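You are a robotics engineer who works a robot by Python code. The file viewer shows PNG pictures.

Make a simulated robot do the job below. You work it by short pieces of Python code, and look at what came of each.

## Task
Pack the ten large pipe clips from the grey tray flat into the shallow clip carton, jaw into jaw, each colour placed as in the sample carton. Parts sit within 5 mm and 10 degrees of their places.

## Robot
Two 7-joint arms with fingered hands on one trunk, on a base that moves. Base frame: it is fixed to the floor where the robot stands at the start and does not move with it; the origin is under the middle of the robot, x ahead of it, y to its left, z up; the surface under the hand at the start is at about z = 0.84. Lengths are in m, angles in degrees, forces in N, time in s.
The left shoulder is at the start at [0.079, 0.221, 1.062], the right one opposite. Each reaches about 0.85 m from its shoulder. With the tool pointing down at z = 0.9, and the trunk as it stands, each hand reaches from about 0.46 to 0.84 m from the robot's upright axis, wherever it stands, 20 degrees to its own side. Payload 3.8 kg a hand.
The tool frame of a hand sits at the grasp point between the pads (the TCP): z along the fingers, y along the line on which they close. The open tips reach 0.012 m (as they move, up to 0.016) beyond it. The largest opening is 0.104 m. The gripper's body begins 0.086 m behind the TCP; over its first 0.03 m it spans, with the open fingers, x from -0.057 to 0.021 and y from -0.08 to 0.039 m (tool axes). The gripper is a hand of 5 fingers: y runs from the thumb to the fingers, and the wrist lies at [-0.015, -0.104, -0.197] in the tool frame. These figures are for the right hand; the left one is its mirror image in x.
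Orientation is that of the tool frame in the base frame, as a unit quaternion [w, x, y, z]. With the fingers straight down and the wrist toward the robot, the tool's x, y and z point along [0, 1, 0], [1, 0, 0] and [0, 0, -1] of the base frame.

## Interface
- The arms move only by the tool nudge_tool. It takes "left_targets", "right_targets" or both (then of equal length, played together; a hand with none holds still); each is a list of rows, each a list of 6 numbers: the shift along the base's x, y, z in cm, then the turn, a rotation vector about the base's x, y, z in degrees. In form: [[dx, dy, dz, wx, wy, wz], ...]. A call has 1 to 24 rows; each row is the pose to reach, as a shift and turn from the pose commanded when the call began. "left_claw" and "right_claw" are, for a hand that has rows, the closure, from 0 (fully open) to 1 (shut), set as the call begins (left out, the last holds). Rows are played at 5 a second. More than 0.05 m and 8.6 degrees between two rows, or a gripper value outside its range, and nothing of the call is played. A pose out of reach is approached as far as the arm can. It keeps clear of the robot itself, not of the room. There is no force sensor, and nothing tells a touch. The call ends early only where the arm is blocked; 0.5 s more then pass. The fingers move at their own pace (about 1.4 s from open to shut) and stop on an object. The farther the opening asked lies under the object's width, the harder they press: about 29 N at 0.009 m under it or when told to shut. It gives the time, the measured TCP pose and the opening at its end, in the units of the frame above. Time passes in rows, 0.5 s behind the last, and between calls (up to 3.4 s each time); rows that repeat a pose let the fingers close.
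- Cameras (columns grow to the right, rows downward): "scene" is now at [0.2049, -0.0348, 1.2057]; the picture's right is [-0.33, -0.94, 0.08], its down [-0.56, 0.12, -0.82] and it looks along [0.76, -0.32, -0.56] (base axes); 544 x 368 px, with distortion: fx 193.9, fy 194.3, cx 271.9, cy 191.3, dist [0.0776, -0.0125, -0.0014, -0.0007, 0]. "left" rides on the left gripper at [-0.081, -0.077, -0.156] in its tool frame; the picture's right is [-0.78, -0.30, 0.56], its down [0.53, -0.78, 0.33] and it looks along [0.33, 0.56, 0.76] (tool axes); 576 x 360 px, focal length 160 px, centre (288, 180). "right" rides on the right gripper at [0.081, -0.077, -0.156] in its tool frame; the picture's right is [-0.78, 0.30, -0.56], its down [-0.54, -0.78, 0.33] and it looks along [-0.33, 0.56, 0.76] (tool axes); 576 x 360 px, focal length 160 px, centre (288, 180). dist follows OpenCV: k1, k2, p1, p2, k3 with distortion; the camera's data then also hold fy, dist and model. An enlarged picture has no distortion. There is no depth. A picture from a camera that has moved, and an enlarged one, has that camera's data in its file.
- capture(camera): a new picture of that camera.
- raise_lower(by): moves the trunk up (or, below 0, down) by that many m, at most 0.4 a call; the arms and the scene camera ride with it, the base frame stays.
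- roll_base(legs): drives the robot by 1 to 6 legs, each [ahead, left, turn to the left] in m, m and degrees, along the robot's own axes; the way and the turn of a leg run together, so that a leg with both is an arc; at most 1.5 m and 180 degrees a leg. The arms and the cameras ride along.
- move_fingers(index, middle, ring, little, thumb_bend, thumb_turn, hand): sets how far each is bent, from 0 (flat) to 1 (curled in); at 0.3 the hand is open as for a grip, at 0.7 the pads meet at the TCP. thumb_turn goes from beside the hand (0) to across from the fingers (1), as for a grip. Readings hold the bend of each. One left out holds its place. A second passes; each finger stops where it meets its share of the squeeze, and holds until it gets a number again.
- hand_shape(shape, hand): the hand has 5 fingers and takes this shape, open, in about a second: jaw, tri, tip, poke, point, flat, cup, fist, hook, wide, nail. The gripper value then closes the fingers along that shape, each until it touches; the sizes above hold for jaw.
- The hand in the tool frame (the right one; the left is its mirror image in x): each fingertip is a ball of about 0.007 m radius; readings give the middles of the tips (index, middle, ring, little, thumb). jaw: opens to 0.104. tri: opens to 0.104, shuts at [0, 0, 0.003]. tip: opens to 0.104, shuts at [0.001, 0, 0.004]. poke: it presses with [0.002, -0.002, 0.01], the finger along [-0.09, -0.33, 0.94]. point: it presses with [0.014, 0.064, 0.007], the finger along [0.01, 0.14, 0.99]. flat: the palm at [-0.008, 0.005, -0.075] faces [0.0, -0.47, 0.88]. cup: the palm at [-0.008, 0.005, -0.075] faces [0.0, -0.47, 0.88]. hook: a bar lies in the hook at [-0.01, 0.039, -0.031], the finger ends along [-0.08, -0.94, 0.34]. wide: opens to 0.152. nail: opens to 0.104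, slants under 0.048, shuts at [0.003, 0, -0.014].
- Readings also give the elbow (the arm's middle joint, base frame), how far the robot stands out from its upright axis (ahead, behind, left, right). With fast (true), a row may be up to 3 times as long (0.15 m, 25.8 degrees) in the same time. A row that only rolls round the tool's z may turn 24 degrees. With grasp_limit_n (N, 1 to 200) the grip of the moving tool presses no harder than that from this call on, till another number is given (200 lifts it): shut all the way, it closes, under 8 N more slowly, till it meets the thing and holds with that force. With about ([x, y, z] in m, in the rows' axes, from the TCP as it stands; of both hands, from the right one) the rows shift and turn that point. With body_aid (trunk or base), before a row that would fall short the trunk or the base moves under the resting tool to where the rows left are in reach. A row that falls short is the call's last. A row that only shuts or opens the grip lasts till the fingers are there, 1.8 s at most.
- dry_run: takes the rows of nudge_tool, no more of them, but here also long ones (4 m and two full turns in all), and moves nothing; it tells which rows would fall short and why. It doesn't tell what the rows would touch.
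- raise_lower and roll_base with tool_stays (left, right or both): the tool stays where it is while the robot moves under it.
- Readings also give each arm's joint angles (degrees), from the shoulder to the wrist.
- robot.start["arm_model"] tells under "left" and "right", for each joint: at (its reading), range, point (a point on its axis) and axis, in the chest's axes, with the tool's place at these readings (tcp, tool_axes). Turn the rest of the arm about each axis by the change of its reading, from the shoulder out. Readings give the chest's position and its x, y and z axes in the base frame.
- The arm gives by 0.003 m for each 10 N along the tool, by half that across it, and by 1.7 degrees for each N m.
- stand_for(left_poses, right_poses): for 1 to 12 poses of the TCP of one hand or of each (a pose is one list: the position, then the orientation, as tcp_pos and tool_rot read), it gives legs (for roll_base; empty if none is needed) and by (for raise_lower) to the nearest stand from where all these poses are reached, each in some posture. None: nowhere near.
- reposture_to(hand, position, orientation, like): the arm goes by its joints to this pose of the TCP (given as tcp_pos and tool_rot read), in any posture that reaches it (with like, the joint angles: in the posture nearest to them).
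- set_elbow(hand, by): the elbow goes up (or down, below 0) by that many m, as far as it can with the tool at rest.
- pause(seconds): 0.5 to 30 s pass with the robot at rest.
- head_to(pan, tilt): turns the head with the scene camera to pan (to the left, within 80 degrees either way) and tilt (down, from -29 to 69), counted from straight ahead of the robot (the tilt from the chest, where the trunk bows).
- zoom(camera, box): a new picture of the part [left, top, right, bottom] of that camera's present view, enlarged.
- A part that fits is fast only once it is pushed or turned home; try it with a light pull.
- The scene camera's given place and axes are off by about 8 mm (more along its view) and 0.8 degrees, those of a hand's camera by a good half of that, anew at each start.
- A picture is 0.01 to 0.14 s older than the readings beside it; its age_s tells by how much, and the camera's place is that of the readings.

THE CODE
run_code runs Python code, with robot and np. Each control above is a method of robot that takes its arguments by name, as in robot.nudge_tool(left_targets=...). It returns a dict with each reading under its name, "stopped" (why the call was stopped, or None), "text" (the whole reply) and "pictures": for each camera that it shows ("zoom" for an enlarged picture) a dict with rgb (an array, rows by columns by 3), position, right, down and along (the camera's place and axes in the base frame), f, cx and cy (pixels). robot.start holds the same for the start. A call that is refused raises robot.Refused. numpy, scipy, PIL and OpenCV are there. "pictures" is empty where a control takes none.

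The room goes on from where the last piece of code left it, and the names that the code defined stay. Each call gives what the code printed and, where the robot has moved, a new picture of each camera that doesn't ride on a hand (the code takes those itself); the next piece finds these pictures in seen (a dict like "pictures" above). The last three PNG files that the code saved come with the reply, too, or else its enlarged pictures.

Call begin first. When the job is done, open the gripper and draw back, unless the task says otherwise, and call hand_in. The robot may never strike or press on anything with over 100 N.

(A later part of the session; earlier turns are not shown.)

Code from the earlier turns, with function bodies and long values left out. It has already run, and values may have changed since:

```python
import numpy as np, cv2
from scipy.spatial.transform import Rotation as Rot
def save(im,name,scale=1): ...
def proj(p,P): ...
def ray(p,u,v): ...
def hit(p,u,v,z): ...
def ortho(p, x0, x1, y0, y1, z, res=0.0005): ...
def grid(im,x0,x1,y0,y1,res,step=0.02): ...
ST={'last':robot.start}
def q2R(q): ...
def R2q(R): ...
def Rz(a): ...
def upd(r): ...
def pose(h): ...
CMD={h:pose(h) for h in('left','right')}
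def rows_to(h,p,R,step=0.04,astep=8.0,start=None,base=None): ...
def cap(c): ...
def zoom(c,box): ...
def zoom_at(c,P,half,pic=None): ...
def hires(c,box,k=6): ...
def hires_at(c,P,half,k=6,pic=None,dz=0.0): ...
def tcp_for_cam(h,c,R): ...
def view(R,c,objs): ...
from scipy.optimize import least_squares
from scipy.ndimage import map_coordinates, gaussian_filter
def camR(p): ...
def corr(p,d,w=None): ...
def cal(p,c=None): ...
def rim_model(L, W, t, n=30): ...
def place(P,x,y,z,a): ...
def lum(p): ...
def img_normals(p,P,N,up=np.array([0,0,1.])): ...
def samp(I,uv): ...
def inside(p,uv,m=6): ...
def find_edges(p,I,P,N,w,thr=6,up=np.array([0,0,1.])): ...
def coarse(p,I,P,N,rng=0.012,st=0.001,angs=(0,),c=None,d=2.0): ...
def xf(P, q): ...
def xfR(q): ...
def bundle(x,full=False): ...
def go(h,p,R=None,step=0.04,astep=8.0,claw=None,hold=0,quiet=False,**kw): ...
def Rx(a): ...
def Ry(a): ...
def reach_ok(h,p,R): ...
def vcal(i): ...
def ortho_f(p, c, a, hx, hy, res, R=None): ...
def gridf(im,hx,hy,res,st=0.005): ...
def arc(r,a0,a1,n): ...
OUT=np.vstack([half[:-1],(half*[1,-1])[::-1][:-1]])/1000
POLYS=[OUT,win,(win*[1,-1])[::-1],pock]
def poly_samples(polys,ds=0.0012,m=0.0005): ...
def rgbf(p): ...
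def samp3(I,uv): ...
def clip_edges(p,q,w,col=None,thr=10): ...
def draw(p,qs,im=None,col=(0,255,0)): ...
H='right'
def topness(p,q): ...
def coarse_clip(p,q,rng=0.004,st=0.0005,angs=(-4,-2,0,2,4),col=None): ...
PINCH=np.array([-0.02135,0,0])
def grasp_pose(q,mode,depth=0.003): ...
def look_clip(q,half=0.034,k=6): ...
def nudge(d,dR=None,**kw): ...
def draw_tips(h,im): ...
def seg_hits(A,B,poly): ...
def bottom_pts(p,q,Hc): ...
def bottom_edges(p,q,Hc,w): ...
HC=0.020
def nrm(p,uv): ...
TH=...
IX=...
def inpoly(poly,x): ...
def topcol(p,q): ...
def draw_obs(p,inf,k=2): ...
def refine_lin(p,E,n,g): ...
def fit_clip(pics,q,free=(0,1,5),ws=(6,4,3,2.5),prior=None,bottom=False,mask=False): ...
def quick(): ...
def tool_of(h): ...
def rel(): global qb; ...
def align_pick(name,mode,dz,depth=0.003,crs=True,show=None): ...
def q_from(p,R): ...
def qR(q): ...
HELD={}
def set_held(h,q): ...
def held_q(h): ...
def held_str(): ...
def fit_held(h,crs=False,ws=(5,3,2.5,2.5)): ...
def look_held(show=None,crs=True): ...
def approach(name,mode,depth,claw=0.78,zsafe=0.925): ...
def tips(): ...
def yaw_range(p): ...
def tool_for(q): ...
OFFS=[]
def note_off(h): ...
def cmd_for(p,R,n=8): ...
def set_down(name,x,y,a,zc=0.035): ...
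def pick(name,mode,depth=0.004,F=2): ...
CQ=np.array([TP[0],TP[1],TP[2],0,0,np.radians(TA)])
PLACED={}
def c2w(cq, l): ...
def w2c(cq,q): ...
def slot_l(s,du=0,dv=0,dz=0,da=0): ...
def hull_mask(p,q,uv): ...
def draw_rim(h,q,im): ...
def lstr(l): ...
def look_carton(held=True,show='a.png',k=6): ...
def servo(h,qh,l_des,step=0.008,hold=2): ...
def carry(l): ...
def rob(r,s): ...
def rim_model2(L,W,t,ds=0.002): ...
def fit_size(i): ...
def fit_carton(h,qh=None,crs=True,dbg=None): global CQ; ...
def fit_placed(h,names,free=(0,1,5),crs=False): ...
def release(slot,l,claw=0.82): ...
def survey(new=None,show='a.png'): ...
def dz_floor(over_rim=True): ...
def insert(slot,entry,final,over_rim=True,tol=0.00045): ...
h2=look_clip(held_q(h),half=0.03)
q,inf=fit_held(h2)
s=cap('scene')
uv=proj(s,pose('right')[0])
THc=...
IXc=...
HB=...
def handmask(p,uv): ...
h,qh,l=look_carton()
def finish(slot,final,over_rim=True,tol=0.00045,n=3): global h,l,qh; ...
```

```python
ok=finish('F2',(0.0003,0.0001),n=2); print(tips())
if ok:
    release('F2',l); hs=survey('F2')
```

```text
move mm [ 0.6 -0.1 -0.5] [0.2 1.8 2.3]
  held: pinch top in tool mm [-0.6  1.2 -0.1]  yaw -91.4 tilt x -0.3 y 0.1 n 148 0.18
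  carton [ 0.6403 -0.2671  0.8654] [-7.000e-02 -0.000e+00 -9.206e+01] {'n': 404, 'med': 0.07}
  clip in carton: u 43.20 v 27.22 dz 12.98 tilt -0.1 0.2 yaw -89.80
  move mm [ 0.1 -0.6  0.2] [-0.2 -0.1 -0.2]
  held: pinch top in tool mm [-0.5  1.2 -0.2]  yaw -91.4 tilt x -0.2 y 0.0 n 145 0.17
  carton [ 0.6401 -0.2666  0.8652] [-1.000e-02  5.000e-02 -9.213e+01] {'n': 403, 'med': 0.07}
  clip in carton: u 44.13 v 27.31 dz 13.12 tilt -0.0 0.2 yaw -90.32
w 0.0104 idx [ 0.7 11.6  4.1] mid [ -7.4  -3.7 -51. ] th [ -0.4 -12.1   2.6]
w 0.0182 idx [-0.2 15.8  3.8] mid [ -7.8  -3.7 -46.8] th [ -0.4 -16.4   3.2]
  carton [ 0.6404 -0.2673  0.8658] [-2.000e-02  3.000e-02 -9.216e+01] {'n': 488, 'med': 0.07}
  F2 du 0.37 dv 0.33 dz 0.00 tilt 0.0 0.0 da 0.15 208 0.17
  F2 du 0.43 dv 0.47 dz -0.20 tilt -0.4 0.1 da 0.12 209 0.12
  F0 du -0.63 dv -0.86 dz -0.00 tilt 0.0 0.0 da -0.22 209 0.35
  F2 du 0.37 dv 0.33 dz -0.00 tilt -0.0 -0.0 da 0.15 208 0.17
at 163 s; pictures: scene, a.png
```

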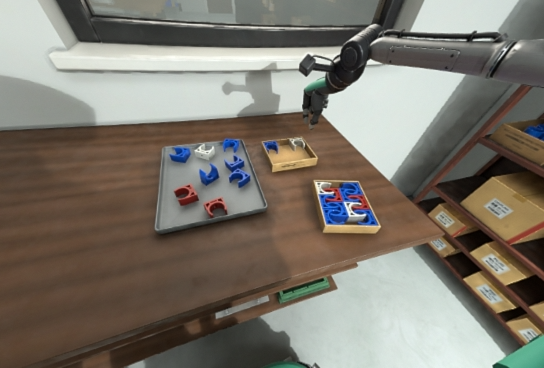

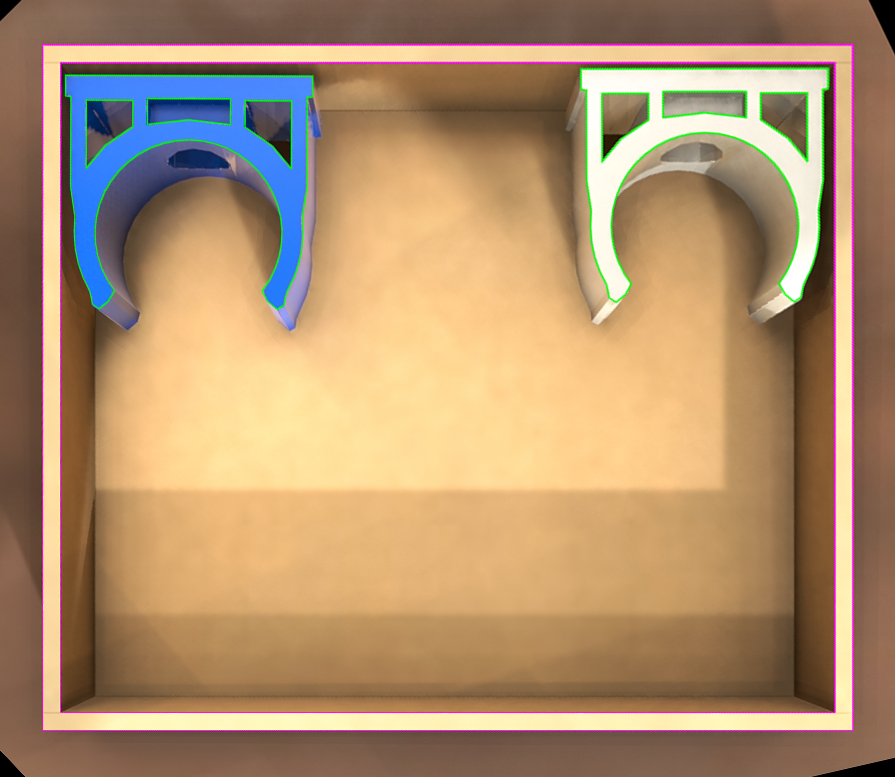

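```python
ok=pick('b5','thumb')
if ok:
    ok,h,qh,l=insert('F1',(-0.0001,-0.0012),(-0.0001,0.0002)); print(tips())
```

```text
b5 n 194 0.22 q [ 0.5647 -0.0936  0.8627] 125.6 d mm [ 0.8 -0.8 -1. ] dR [-0.5 -0.3 -0.1]
b5 n 201 0.21 q [ 0.5658 -0.0941  0.8628] 125.6 d mm [ 0.1  0.5 -0.4] dR [ 0.1  0.1 -0. ]
  before: pinch top in tool mm [ 0.4 -0.8 -0.1]  yaw -90.0 tilt x 0.0 y 0.1
w 0.0053 idx [1.  9.8 4.7] mid [ -8.4  -3.6 -51.2] th [  0.4 -11.9   3.3]
  held: pinch top in tool mm [ 0.3  0.2 -0.1]  yaw -90.9 tilt x -0.1 y 0.6 n 193 0.21
  held: pinch top in tool mm [0.3 0.3 0.1]  yaw -91.2 tilt x -0.0 y 1.1 n 194 0.29
  held: pinch top in tool mm [0.3 0.3 0.1]  yaw -91.2 tilt x -0.0 y 1.1 n 189 0.24
  held: pinch top in tool mm [0.4 0.3 0.1]  yaw -90.2 tilt x 0.1 y 1.5 n 176 0.15
w 0.0059 idx [1.  9.8 4.7] mid [ -8.4  -3.6 -51.2] th [ -0.5 -13.    3. ]
  held: pinch top in tool mm [0.6 0.3 0.1]  yaw -89.6 tilt x 0.1 y 1.8 n 170 0.16
  carton [ 0.6398 -0.2668  0.8654] [-8.000e-02  8.000e-02 -9.217e+01] {'n': 369, 'med': 0.08}
  clip in carton: u 1.06 v 24.91 dz 29.26 tilt -0.2 -0.1 yaw -90.70
  move mm [ 1.2  1.4 -5.7] [ 0.1 -0.2  0.7]
  held: pinch top in tool mm [0.6 0.3 0.1]  yaw -89.6 tilt x 0.1 y 1.8 n 164 0.2
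  carton [ 0.6411 -0.2674  0.865 ] [-6.000e-02  0.000e+00 -9.211e+01] {'n': 368, 'med': 0.09}
  clip in carton: u -1.21 v 27.62 dz 22.67 tilt -0.3 -0.2 yaw -89.88
  move mm [-1.6 -1.1  0.9] [ 0.1 -0.3 -0.1]
  held: pinch top in tool mm [0.7 0.3 0.1]  yaw -89.6 tilt x 0.1 y 1.8 n 163 0.17
  carton [ 0.6399 -0.2659  0.8654] [-6.000e-02  6.000e-02 -9.215e+01] {'n': 368, 'med': 0.08}
  clip in carton: u 0.03 v 25.49 dz 23.97 tilt 0.2 0.2 yaw -89.85
  move mm [ 0.6  0.  -7.6] [-0.2  0.3 -0.1]
  held: pinch top in tool mm [0.6 0.3 0.1]  yaw -89.6 tilt x 0.1 y 1.8 n 163 0.18
  carton [ 0.6408 -0.2659  0.8647] [-6.000e-02  0.000e+00 -9.202e+01] {'n': 368, 'med': 0.08}
  clip in carton: u 0.44 v 26.47 dz 16.26 tilt 0.3 0.2 yaw -89.91
  move mm [ 1.   0.5 -3.5] [-0.2  0.3 -0.1]
  held: pinch top in tool mm [0.7 0.3 0.1]  yaw -89.7 tilt x 0.1 y 1.8 n 160 0.16
  carton [ 0.6405 -0.267   0.8661] [-1.200e-01  1.000e-02 -9.218e+01] {'n': 369, 'med': 0.09}
  clip in carton: u -0.78 v 27.20 dz 13.28 tilt -0.3 -0.1 yaw -90.33
  move mm [ 0.3 -0.6 -0.2] [ 0.  -0.3  0.3]
  held: pinch top in tool mm [ 0.5 -0.2  0.5]  yaw -90.3 tilt x -0.2 y -1.0 n 167 0.2
  carton [ 0.6415 -0.2661  0.8651] [-2.000e-02  7.000e-02 -9.204e+01] {'n': 369, 'med': 0.08}
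  clip in carton: u 0.98 v 26.88 dz 11.38 tilt 2.9 0.0 yaw -89.22
  move mm [0.7 0.8 0.1] [ 0.1  2.9 -0.8]
  held: pinch top in tool mm [0.4 0.  0.4]  yaw -90.7 tilt x -0.3 y -0.3 n 160 0.2
  carton [ 0.6402 -0.2673  0.8655] [ 3.000e-02 -9.000e-02 -9.214e+01] {'n': 370, 'med': 0.09}
  clip in carton: u -0.43 v 28.12 dz 13.22 tilt -0.8 0.2 yaw -89.53
w 0.0051 idx [1.  9.8 4.7] mid [ -8.4  -3.6 -51.2] th [ -0.8 -13.3   2.7]
at 181 s; pictures: scene, a.png
```

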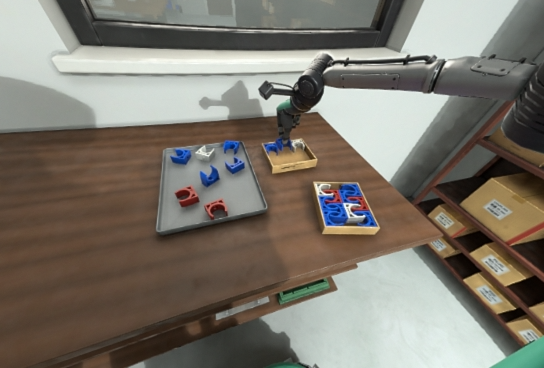

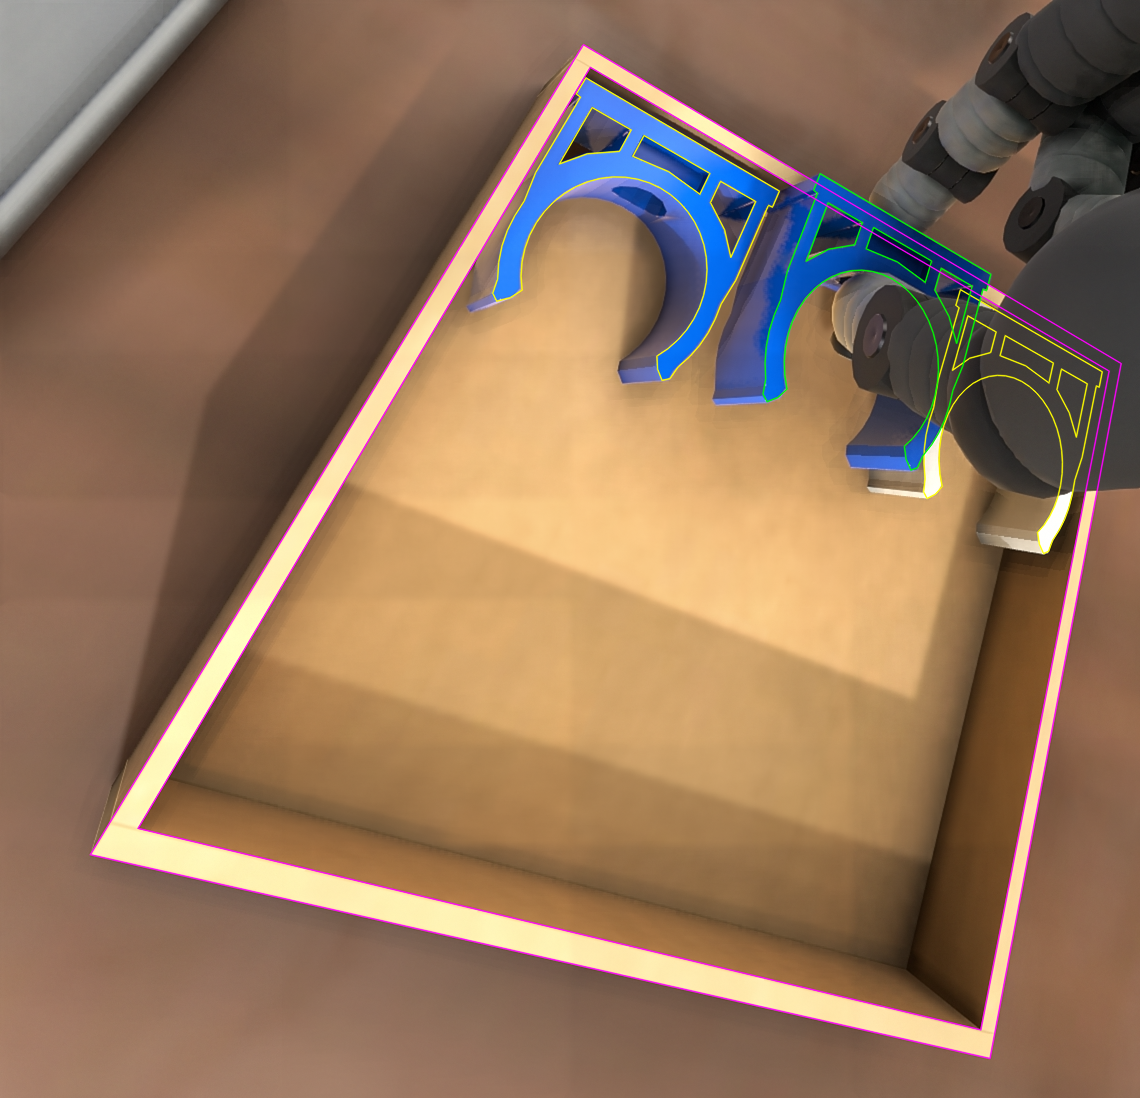

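```python
release('F1',l); hs=survey('F1')
```

```text
w 0.0161 idx [ 0.  16.1  3.8] mid [ -9.2  -3.9 -47.4] th [  0.2 -18.2   2.9]
  carton [ 0.6413 -0.2661  0.8651] [-4.000e-02  5.000e-02 -9.205e+01] {'n': 488, 'med': 0.07}
  F1 du -0.26 dv 0.58 dz -0.00 tilt -0.0 -0.0 da 0.59 209 0.38
  F1 du -0.29 dv 0.85 dz -0.57 tilt -0.5 -0.4 da 0.48 209 0.24
  F0 du -0.63 dv -0.87 dz -0.00 tilt 0.0 -0.0 da -0.19 209 0.38
  F2 du 0.37 dv 0.34 dz 0.00 tilt -0.0 0.0 da 0.15 209 0.18
  F1 du -0.26 dv 0.58 dz -0.00 tilt -0.0 -0.0 da 0.59 209 0.38
at 186 s; pictures: scene, a.png
```

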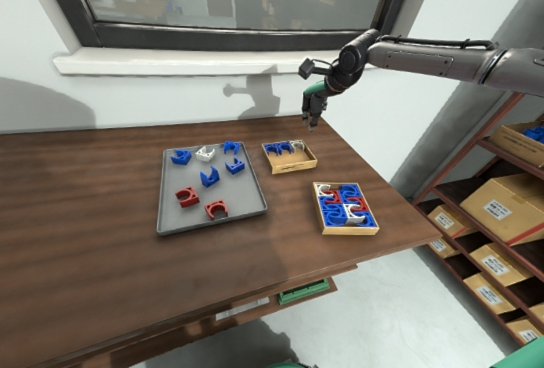

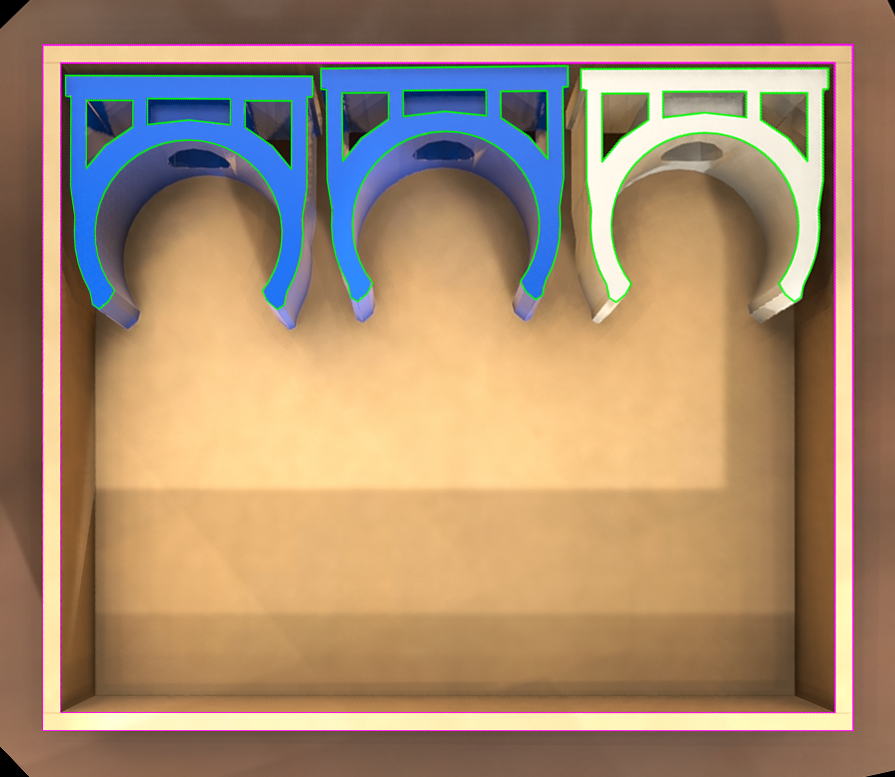

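```python
SV={'o':[],'cq':None}
def servo_reset(): SV['o']=[]; SV['cq']=CQ.copy(); SV['cq'][3:5]=0; SV['last']=None
def servo(h,qh,l_des,step=0.008,hold=2,tool=False):
    # mean offset between the commanded pose and the pose seen against the carton
    if SV['last'] is not h:
        pm,Rm=tool_of(h); Rc=qR(SV['cq'])*qR(CQ).inv(); pm=SV['cq'][:3]+Rc.apply(pm-CQ[:3]); Rm=Rc*Rm
        SV['o'].append(np.r_[pm-CMD[H][0],(Rm*CMD[H][1].inv()).as_rotvec()]); SV['last']=h
    O=np.array(SV['o'][-5:]); w=0.7**np.arange(len(O))[::-1]; o=(O*w[:,None]).sum(0)/w.sum()
    p,R=l_des if tool else tool_for(c2w(SV['cq'],l_des))
    p=p-o[:3]; R=Rot.from_rotvec(o[3:]).inv()*R
    print('  move mm',((p-CMD[H][0])*1000).round(1),np.degrees((R*CMD[H][1].inv()).as_rotvec()).round(1),'off',(O[-1]*[1e3,1e3,1e3,57,57,57]).round(1))
    return go(H,p,R,step=step,hold=hold,quiet=True)
def densify(pl,ds=0.0005):
    out=[]
    for a,b in zip(pl,np.roll(pl,-1,0)):
        n=max(1,int(np.linalg.norm(b-a)/ds)); out+=[a+(b-a)*t/n for t in range(n)]
    return np.array(out)
OD=densify(OUT); OD3=np.c_[OD,np.zeros(len(OD))]
_res=0.0001; _m=np.zeros((1200,1200),np.uint8); cv2.fillPoly(_m,[((OUT/_res+600)*16).astype(np.int32)],1,shift=4)
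from scipy.ndimage import distance_transform_edt as edt
SDF=(edt(1-_m)-edt(_m))*_res
def sdf(l,P):
    x=(P-l[:3])@xfR(np.r_[0,0,0,0,0,l[5]]); return map_coordinates(SDF,[x[:,1]/_res+600,x[:,0]/_res+600],order=1,mode='nearest')
def gaps(l,skip=None):
    P=xf(OD3-[0,0,HC],l); g={'wall':min(0.0654-abs(P[:,0]).max(),0.05488-abs(P[:,1]).max())}
    for s,x in PLACED.items():
        if s!=skip: g[s]=sdf(x,P).min()
    return {k:round(float(v*1000),1) for k,v in g.items() if v<0.005}
def approach_slot(slot,entry,lim=0.0007):
    global h,qh,l
    carry(slot_l(slot,*entry[:2],dz=0.029,da=entry[2] if len(entry)>2 else 0))
    h,qh,l=look_carton(); note_off(h); servo_reset()
    des=slot_l(slot,*entry[:2],dz=0.0238,da=entry[2] if len(entry)>2 else 0); print('planned gaps',gaps(des))
    for _ in range(4):
        servo(h,qh,des,step=0.006); h,qh,l=look_carton(); note_off(h); print('  gaps',gaps(l))
        if np.abs(l-des)[:2].max()<lim and abs(np.degrees(l[3:]-des[3:])).max()<0.7: break
def step_to(slot,e,dz,step=0.003):
    global h,qh,l
    p0=HELD['p'].copy(); R0=HELD['R']
    servo(h,qh,slot_l(slot,*e[:2],dz=dz,da=e[2] if len(e)>2 else 0),step=step); h,qh,l=look_carton(); note_off(h); print('  gaps',gaps(l))
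    sl=np.linalg.norm(HELD['p']-p0); an=np.degrees((HELD['R']*R0.inv()).magnitude())
    if sl>0.0015 or an>2.5: print('MOVED IN HAND',sl,an); return False
    return True
for dv in(0,-0.001,-0.002,-0.003,-0.004): print(dv,gaps(slot_l('f1',0,dv)),gaps(slot_l('f0',-0.0003,dv)))
ok=pick('r1','index')
```

```text
0 {'F2': 1.5, 'F1': 1.8} {'F0': 0.5, 'F1': 1.7}
-0.001 {'F2': 2.4, 'F1': 2.7} {'F0': 1.4, 'F1': 2.6}
-0.002 {'F2': 3.2, 'F1': 3.5} {'F0': 2.3, 'F1': 3.5}
-0.003 {'F2': 4.0, 'F1': 4.3} {'F0': 3.1, 'F1': 4.3}
-0.004 {'F2': 4.7, 'F1': 5.0} {'F0': 3.9, 'F1': 5.0}
r1 n 225 0.22 q [0.5456 0.0351 0.8634] 104.8 d mm [ 1.3  1.8 -2.1] dR [ 0.6  0.1 -0. ]
r1 n 221 0.23 q [0.5455 0.0345 0.8647] 104.8 d mm [ 0.1 -0.2  0.1] dR [-0.1 -0.1  0. ]
  before: pinch top in tool mm [ 0.  -0.7 -0.6]  yaw 90.0 tilt x 0.1 y 0.2
w 0.0048 idx [ 0.7 10.   5.1] mid [ -8.7  -3.6 -50.9] th [  0.6 -13.7   2.8]
  held: pinch top in tool mm [ 0.5 -1.  -1.1]  yaw 86.8 tilt x -1.0 y -1.9 n 204 0.19
  held: pinch top in tool mm [ 0.5 -1.  -1.1]  yaw 86.8 tilt x -1.0 y -2.1 n 199 0.19
  held: pinch top in tool mm [ 0.4 -1.  -1.1]  yaw 86.8 tilt x -1.1 y -2.0 n 200 0.15
  held: pinch top in tool mm [ 0.4 -0.9 -1. ]  yaw 86.7 tilt x -1.1 y -2.0 n 206 0.15
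w 0.0048 idx [ 0.7 10.   5.1] mid [ -8.7  -3.6 -50.9] th [  0.6 -13.7   2.8]
at 197 s; pictures: scene, a.png
```

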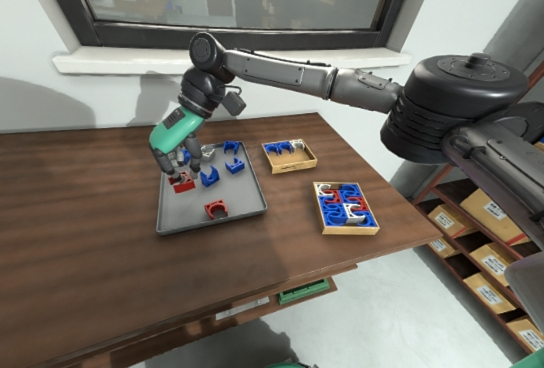

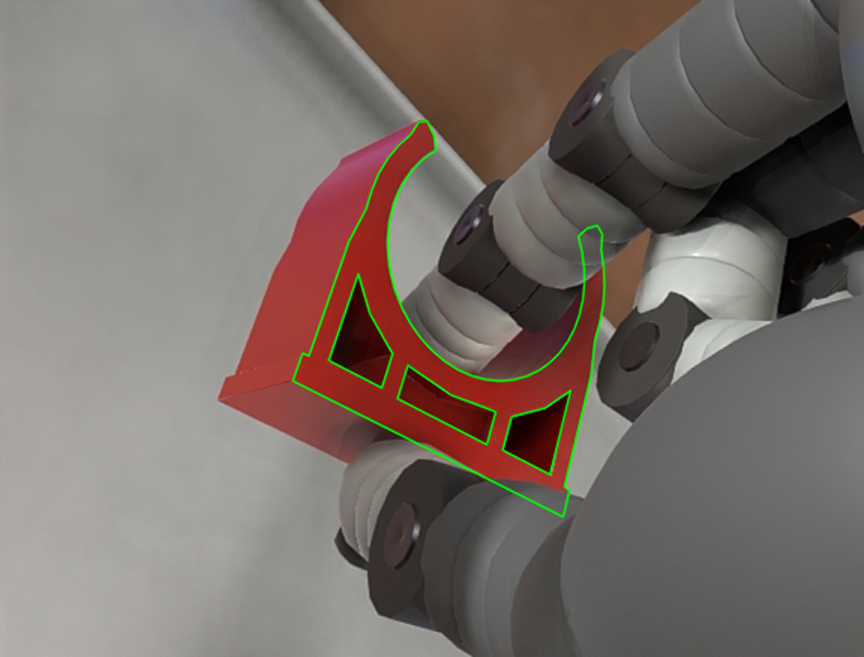

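```python
approach_slot('f1',(0.0002,-0.0012))
ok=step_to('f1',(0.0002,-0.0012),0.017) and step_to('f1',(0.0002,0.0003),dz_floor(False)); print(ok,tips())
```

```text
held: pinch top in tool mm [ 0.4 -0.9 -1.1]  yaw 86.7 tilt x -1.1 y -1.5 n 179 0.19
  carton [ 0.6415 -0.2665  0.8654] [ -0.     0.   -92.02] {'n': 371, 'med': 0.06}
  clip in carton: u 20.35 v 26.36 dz 28.03 tilt -0.6 0.0 yaw 90.07
planned gaps {'F2': 2.7, 'F1': 2.8}
  move mm [-0.4 -1.5 -4.4] [-0.1 -0.6 -0.1] off [ 0.1 -0.1 -0.  -0.   0.4  0.1]
  held: pinch top in tool mm [ 0.4 -0.9 -1.1]  yaw 86.7 tilt x -1.1 y -1.5 n 177 0.19
  carton [ 0.6404 -0.2662  0.865 ] [-5.000e-02  5.000e-02 -9.222e+01] {'n': 380, 'med': 0.07}
  clip in carton: u 22.27 v 25.31 dz 24.12 tilt -0.1 -0.1 yaw 90.04
  gaps {'F2': 3.5, 'F1': 3.2}
  move mm [ 0.4  0.2 -7. ] [ 0.1 -0.1 -0. ] off [-0.6 -0.5  0.3 -0.1  0.6  0.2]
  held: pinch top in tool mm [ 0.5 -0.9 -1.2]  yaw 86.8 tilt x -1.0 y -1.5 n 164 0.21
  carton [ 0.6401 -0.2664  0.8656] [ 9.000e-02  2.000e-02 -9.212e+01] {'n': 376, 'med': 0.09}
  clip in carton: u 21.72 v 26.42 dz 17.36 tilt -0.1 0.2 yaw 90.01
  gaps {'F2': 2.2, 'F1': 2.6}
  move mm [ 1.3 -0.2 -3.9] [-0. -0.  0.] off [ 0.1 -0.2  0.5  0.2  0.6  0.2]
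  held: pinch top in tool mm [ 0.5 -1.  -1.1]  yaw 86.8 tilt x -0.9 y -1.5 n 152 0.14
  carton [ 0.6404 -0.267   0.8647] [-2.000e-02  6.000e-02 -9.215e+01] {'n': 374, 'med': 0.06}
  clip in carton: u 22.03 v 27.81 dz 13.11 tilt -0.1 0.2 yaw 90.02
  gaps {'F2': 1.1, 'F1': 1.2}
True w 0.0048 idx [ 0.7 10.   5.1] mid [ -8.7  -3.6 -50.9] th [  0.6 -13.7   2.8]
at 206 s; pictures: scene, a.png
```

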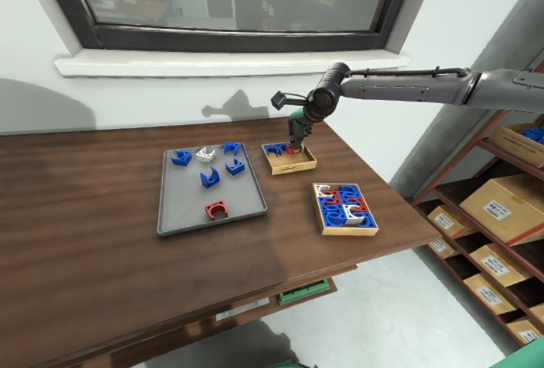

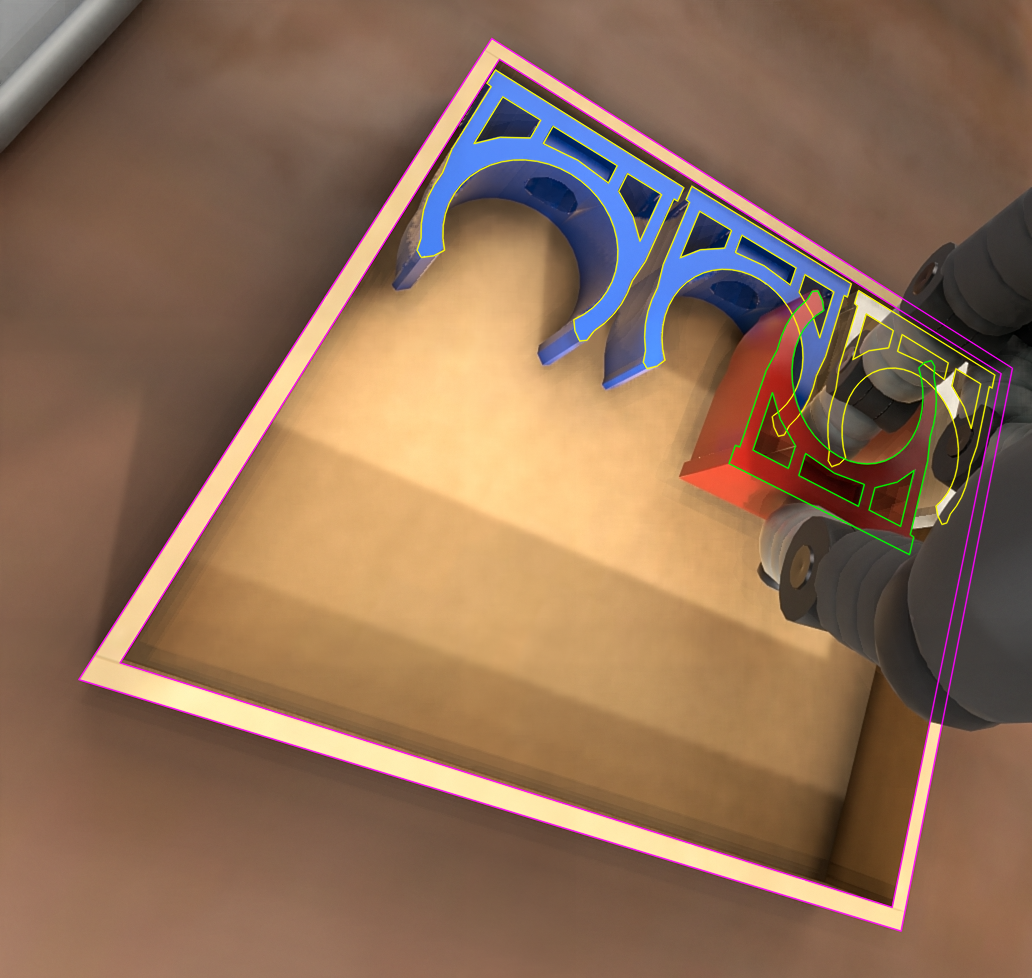

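```python
release('f1',l); hs=survey('f1',show='b.png')
ok=pick('b4','index')
```

```text
w 0.0177 idx [ 0.4 16.2  3. ] mid [ -9.1  -2.6 -48.3] th [  0.5 -18.    3.3]
  carton [ 0.6398 -0.2669  0.8643] [-7.000e-02  7.000e-02 -9.215e+01] {'n': 488, 'med': 0.06}
  f1 du -0.18 dv -3.91 dz -0.00 tilt 0.0 -0.0 da -2.36 206 0.36
  f1 du -0.11 dv -3.82 dz -0.74 tilt -0.2 -0.2 da -2.40 206 0.25
  F0 du -0.62 dv -0.87 dz -0.00 tilt -0.0 -0.0 da -0.21 209 0.37
  F2 du 0.54 dv 0.57 dz 0.00 tilt -0.0 0.0 da 0.25 209 0.2
  F1 du -0.33 dv 0.64 dz 0.00 tilt -0.0 0.0 da 0.66 204 0.4
  f1 du -0.18 dv -3.91 dz -0.00 tilt 0.0 -0.0 da -2.36 206 0.36
b4 n 185 0.21 q [ 0.6408 -0.0959  0.8635] 25.8 d mm [-0.   0.5 -1.1] dR [ 0.4 -0.4  0. ]
b4 n 185 0.22 q [ 0.6388 -0.0962  0.8637] 25.8 d mm [ 1.  -0.2 -0.5] dR [-0.  -0.2  0. ]
b4 n 186 0.2 q [ 0.6412 -0.0962  0.8631] 25.9 d mm [-0.2  0.1 -0. ] dR [0.1 0.2 0.1]
  before: pinch top in tool mm [ 0.1 -0.6 -0.5]  yaw 89.9 tilt x -0.2 y 0.1
w 0.0067 idx [ 1.  11.9  4.1] mid [ -8.3  -3.3 -50.1] th [  0.8 -11.9   3.1]
  held: pinch top in tool mm [ 0.1  0.9 -0.5]  yaw 89.0 tilt x -0.3 y 0.4 n 166 0.21
  held: pinch top in tool mm [ 0.   1.1 -0.3]  yaw 88.9 tilt x -0.2 y 1.7 n 160 0.19
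  held: pinch top in tool mm [ 0.2  0.9 -0.6]  yaw 88.9 tilt x -0.2 y 1.7 n 156 0.17
  held: pinch top in tool mm [ 0.4  1.2 -0.6]  yaw 90.6 tilt x -0.3 y 3.0 n 144 0.18
w 0.0073 idx [ 1.  11.9  4.1] mid [ -9.8  -2.7 -50.2] th [  0.3 -11.    2.8]
at 220 s; pictures: scene, b.png, a.png
```

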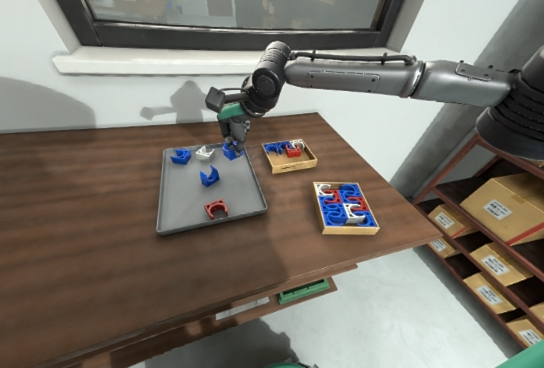

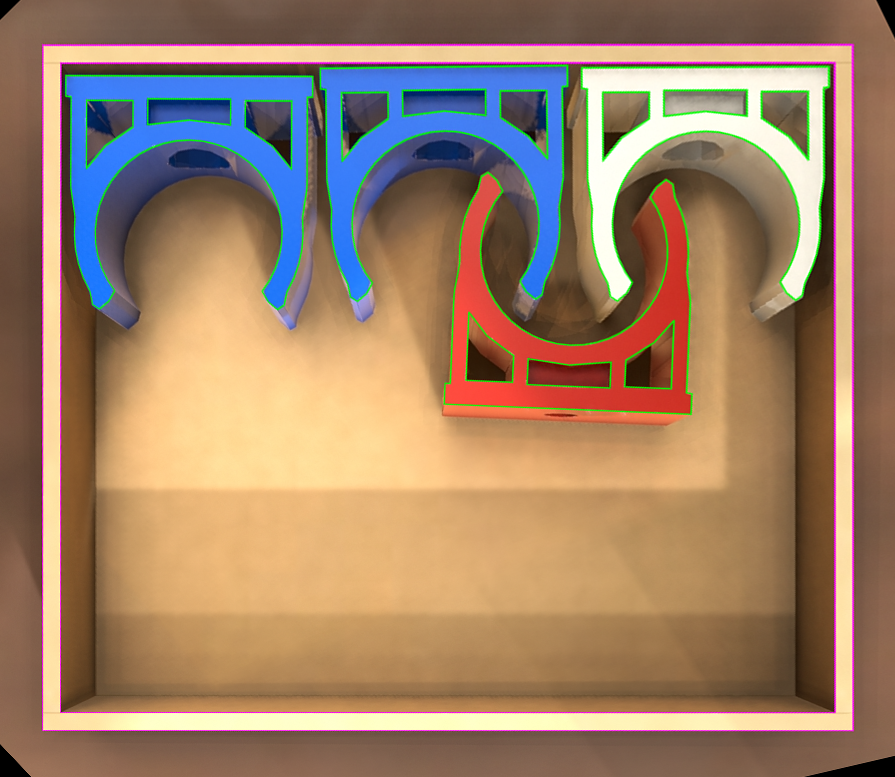

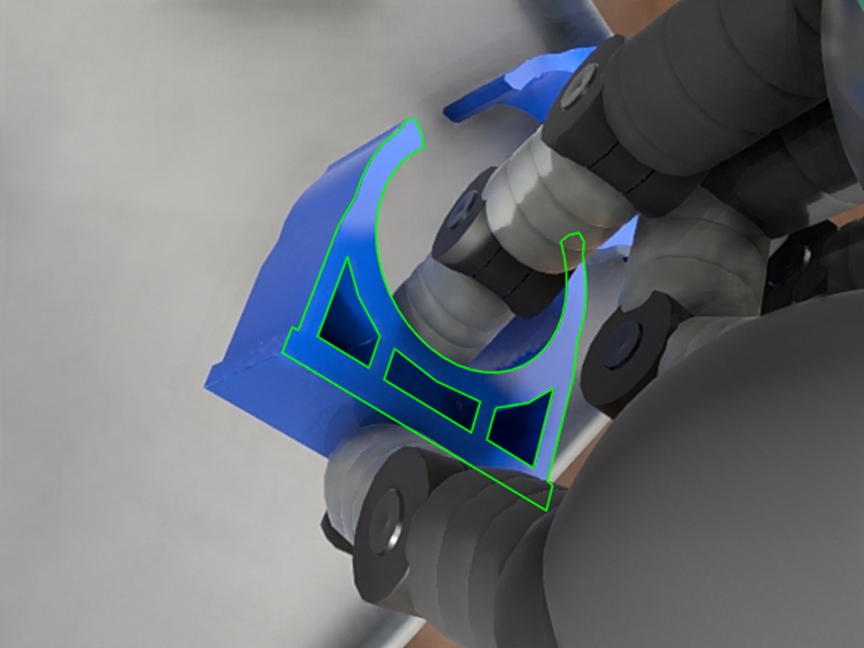

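```python
def best_entry(slot,dus=np.arange(-2,2.1,0.25),dvs=np.arange(-2.5,2.6,0.25),das=(0,),pen=0.08):
    out=[]
    for da in das:
        for du in dus:
            for dv in dvs:
                l_=slot_l(slot,du/1000,dv/1000,da=da); P=xf(OD3,l_); g=[min(0.0654-abs(P[:,0]).max(),0.05488-abs(P[:,1]).max())]+[sdf(x,P).min() for s,x in PLACED.items() if s!=slot]
                out.append((min(g)*1000-pen*np.hypot(du,dv)-0.03*abs(da),du/1000,dv/1000,da))
    b=max(out); print('best',np.round(b,4),gaps(slot_l(slot,b[1],b[2],da=b[3]))); return b[1:]
e=best_entry('f0',pen=0.25)
approach_slot('f0',e)
ok=step_to('f0',e,0.017) and step_to('f0',(e[0]+0.0004,e[1]+0.0005),dz_floor(False)-0.0005); print(ok,tips())
```

```text
best [ 1.5172 -0.002  -0.0018  0.    ] {'F0': 2.8, 'F1': 2.3, 'f1': 2.2}
  held: pinch top in tool mm [ 0.3  1.3 -0.4]  yaw 90.6 tilt x -0.5 y 3.1 n 168 0.17
  carton [ 0.6406 -0.2661  0.8651] [-1.000e-02  6.000e-02 -9.201e+01] {'n': 290, 'med': 0.09}
  clip in carton: u -23.12 v 25.12 dz 27.56 tilt -0.3 0.2 yaw 89.70
planned gaps {'F0': 2.8, 'F1': 2.3, 'f1': 2.2}
  move mm [ 0.3  0.4 -3.9] [-0.3 -0.3  0.3] off [-0.3 -0.5  0.3  0.   0.5 -0.1]
  held: pinch top in tool mm [ 0.3  1.3 -0.5]  yaw 90.6 tilt x -0.5 y 3.2 n 170 0.19
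  carton [ 0.6405 -0.2666  0.8658] [-6.000e-02  1.100e-01 -9.217e+01] {'n': 299, 'med': 0.08}
  clip in carton: u -23.60 v 25.06 dz 23.50 tilt 0.1 0.2 yaw 90.21
  gaps {'F0': 3.1, 'F1': 2.6, 'f1': 2.0}
  move mm [ 0.2  0.1 -6.6] [-0.1  0.1 -0.1] off [-0.7 -0.7 -0.1  0.1  0.3  0.1]
  held: pinch top in tool mm [ 0.3  1.3 -0.4]  yaw 90.6 tilt x -0.5 y 3.2 n 174 0.17
  carton [ 0.6412 -0.2681  0.8658] [-8.00e-02  5.00e-02 -9.21e+01] {'n': 303, 'med': 0.09}
  clip in carton: u -23.88 v 24.99 dz 17.60 tilt 0.2 0.1 yaw 90.20
  gaps {'F0': 3.3, 'F1': 2.4, 'f1': 2.3}
  move mm [ 0.7 -0.5 -5.2] [-0.   0.1 -0.1] off [-1.  -0.5  0.6  0.2  0.1  0.2]
  held: pinch top in tool mm [ 0.2  1.3 -0.4]  yaw 90.6 tilt x -0.6 y 3.2 n 174 0.15
  carton [ 0.6403 -0.268   0.8654] [ 3.000e-02 -0.000e+00 -9.206e+01] {'n': 304, 'med': 0.09}
  clip in carton: u -23.66 v 26.53 dz 12.27 tilt 0.2 0.2 yaw 90.22
  gaps {'F0': 1.8, 'F1': 1.4, 'f1': 2.2}
True w 0.0073 idx [ 1.  11.9  4.1] mid [ -9.8  -2.7 -50.2] th [  0.3 -11.    2.8]
at 227 s; pictures: scene, a.png
```

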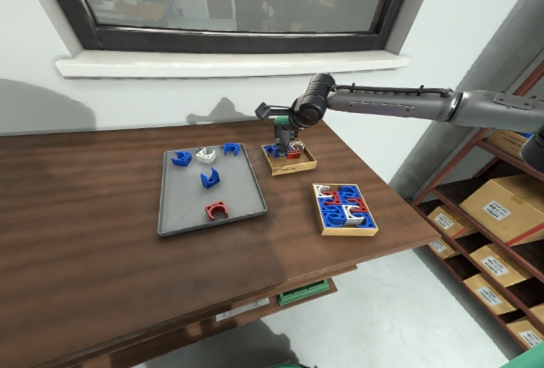

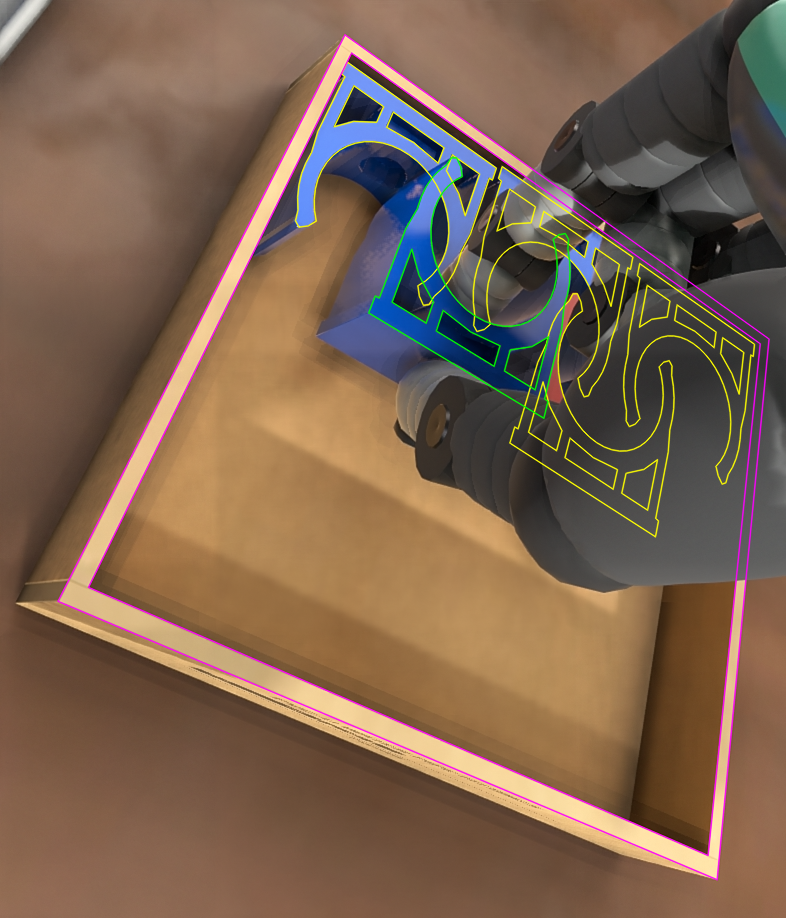

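```python
release('f0',l,claw=0.78); hs=survey('f0')
```

```text
w 0.0207 idx [ 0.  18.5  3.6] mid [ -8.8  -4.  -46.7] th [ -0.3 -19.    2.8]
  carton [ 0.6409 -0.2677  0.8651] [-5.000e-02 -0.000e+00 -9.206e+01] {'n': 488, 'med': 0.06}
  f0 du -3.27 dv -4.28 dz 0.00 tilt 0.0 -0.0 da 1.85 209 0.39
  f0 du -3.34 dv -4.19 dz -0.75 tilt -0.1 0.1 da 1.85 208 0.2
  F0 du -0.62 dv -0.85 dz -0.00 tilt 0.0 -0.0 da -0.16 209 0.36
  F2 du 0.54 dv 0.57 dz -0.00 tilt 0.0 -0.0 da 0.26 209 0.2
  F1 du -0.34 dv 0.65 dz 0.00 tilt -0.0 0.0 da 0.63 208 0.36
  f1 du -0.20 dv -3.91 dz 0.00 tilt -0.0 0.0 da -2.40 207 0.35
  f0 du -3.27 dv -4.28 dz -0.00 tilt 0.0 0.0 da 1.85 209 0.39
at 231 s; pictures: scene, a.png
```

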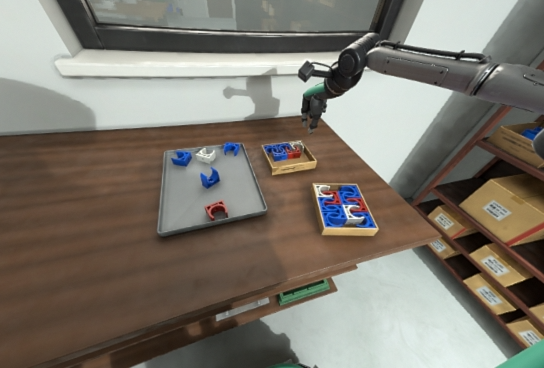

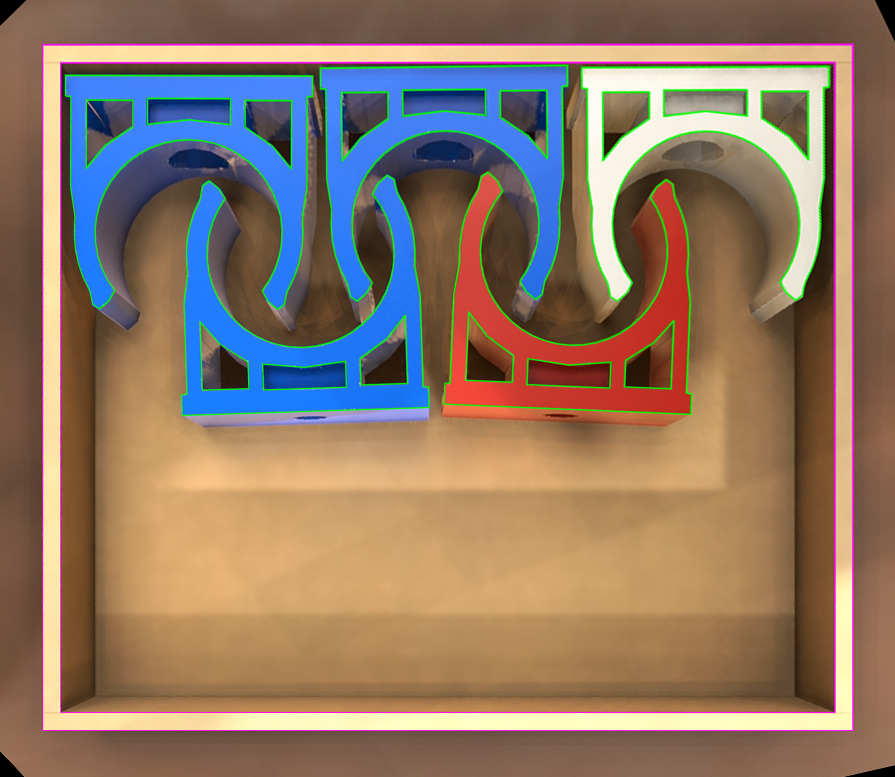

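```python
ZC=-0.0019
for s in PLACED: PLACED[s][2]=ZC
fit_placed(hs,list(PLACED))
_mm=_m.copy()
for pl in POLYS[1:3]: cv2.fillPoly(_mm,[((pl/_res+600)*16).astype(np.int32)],0,shift=4)
yy,xx=np.nonzero(_mm); COM=np.array([(xx.mean()-600)*_res,0]); print(COM)
def sim_push(l,cp,dp,c=0.019,n=30):
    a=l[5]; R2=lambda a:np.array([[np.cos(a),-np.sin(a)],[np.sin(a),np.cos(a)]]); com=l[:2]+R2(a)@COM
    for _ in range(n):
        r=R2(a)@(cp-COM); rp=np.array([-r[1],r[0]]); F=np.linalg.solve(np.eye(2)+np.outer(rp,rp)/c**2,dp/n); com=com+F; a+=rp@F/c**2
    o=l.copy(); o[:2]=com-R2(a)@COM; o[5]=a; return o
def plan_push(s,des,face=lambda y:np.array([-0.0268,y]),ymax=0.016):
    l_=PLACED[s]
    r=least_squares(lambda x:(sim_push(l_,face(x[0]),x[1:])-des)[[0,1,5]]*[1,1,0.02]*1000,[0,*(des-l_)[:2]],bounds=([-ymax,-1,-1],[ymax,1,1]),x_scale=1e-3)
    cp=xf(np.array([[*face(r.x[0]),0]]),l_)[0]; print(s,'contact y mm',(r.x[0]*1000).round(1),'at',(cp[:2]*1000).round(1),'push',(r.x[1:]*1000).round(1),r.fun.round(2)); return cp[:2],r.x[1:]
plan_push('f0',slot_l('f0',-0.0004,0.001)); plan_push('f1',slot_l('f1',0.0001,0.0015))
r=upd(robot.move_fingers(index=0.0,hand=H)); print(r['right_fingertips'],r['right_bend'])
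s=cap('scene'); uv=proj(s,pose('right')[0]); save(zoom('scene',[uv[0]-60,uv[1]-50,uv[0]+60,uv[1]+31])['rgb'],'c.png',1.5)
save(cap(H)['rgb'],'b.png',1.5)
```

```text
F0 du -0.73 dv -0.66 dz 0.00 tilt -0.0 0.0 da -0.17 207 0.31
  F2 du 0.66 dv 0.76 dz -0.00 tilt 0.0 -0.0 da 0.26 209 0.15
  F1 du -0.35 dv 0.83 dz 0.00 tilt 0.0 0.0 da 0.57 209 0.29
  f1 du -0.14 dv -3.85 dz -0.00 tilt -0.0 -0.0 da -2.39 208 0.27
  f0 du -3.32 dv -4.22 dz 0.00 tilt 0.0 0.0 da 1.85 209 0.26
[-0.01392971  0.        ]
f0 contact y mm 8.6 at [-32.8  -4.1] push [2.  5.5] [ 0.  0. -0.]
f1 contact y mm -1.1 at [21.6 -3.5] push [1.4 5.4] [-0.  0.  0.]
[[-0.0002, 0.0245, 0.0063], [-0.0088, -0.004, -0.0467], [-0.0247, -0.0075, -0.0543], [-0.0357, -0.0085, -0.0621], [-0.0003, -0.019, 0.0028]] [0.52, 0.93, 0.95, 0.96, 0.62, 1.0]
at 232 s; pictures: scene, c.png, b.png
```

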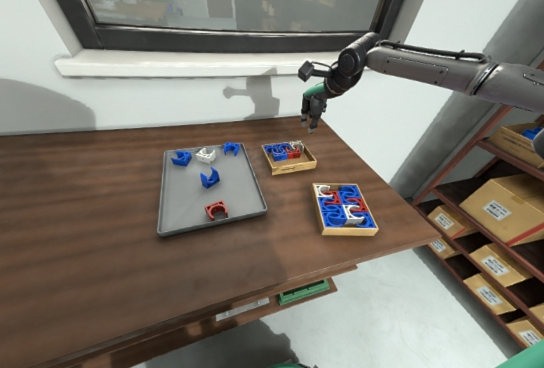

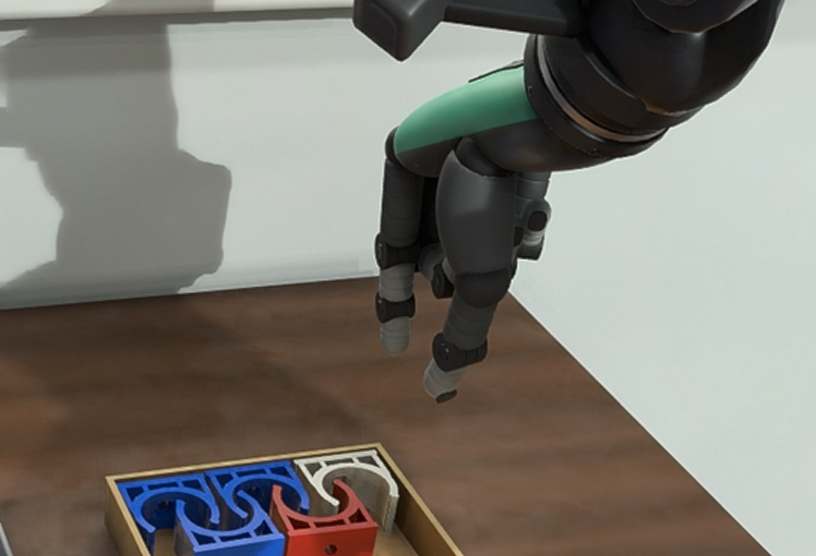

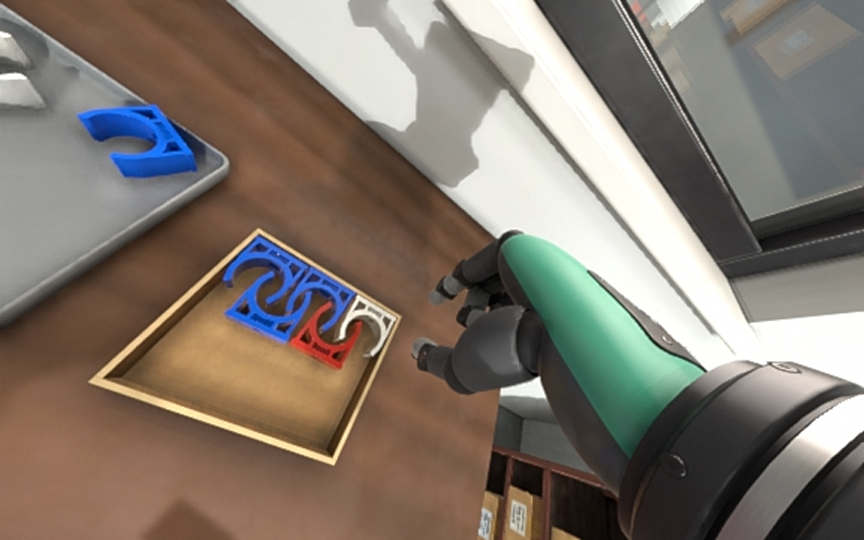

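```python
nudge([0,0,0],quiet=True,grasp_limit_n=200)
r=upd(robot.move_fingers(index=0.0,hand=H)); print(r['right_fingertips'],r['right_bend'])
r=upd(robot.pause(seconds=1)); print(r['right_fingertips'],r['right_bend'])
save(cap(H)['rgb'],'b.png',1.5)
```

```text
[[0.0094, 0.0687, -0.0016], [-0.0088, -0.004, -0.0467], [-0.0247, -0.0075, -0.0543], [-0.0357, -0.0085, -0.0621], [-0.0003, -0.0197, 0.0023]] [0.23, 0.93, 0.95, 0.96, 0.46, 1.0]
[[0.0103, 0.0869, -0.0148], [-0.0088, -0.004, -0.0467], [-0.0247, -0.0075, -0.0543], [-0.0357, -0.0085, -0.0621], [0.0004, -0.0196, 0.0026]] [0.07, 0.93, 0.95, 0.96, 0.62, 1.0]
at 235 s; pictures: scene, b.png
```

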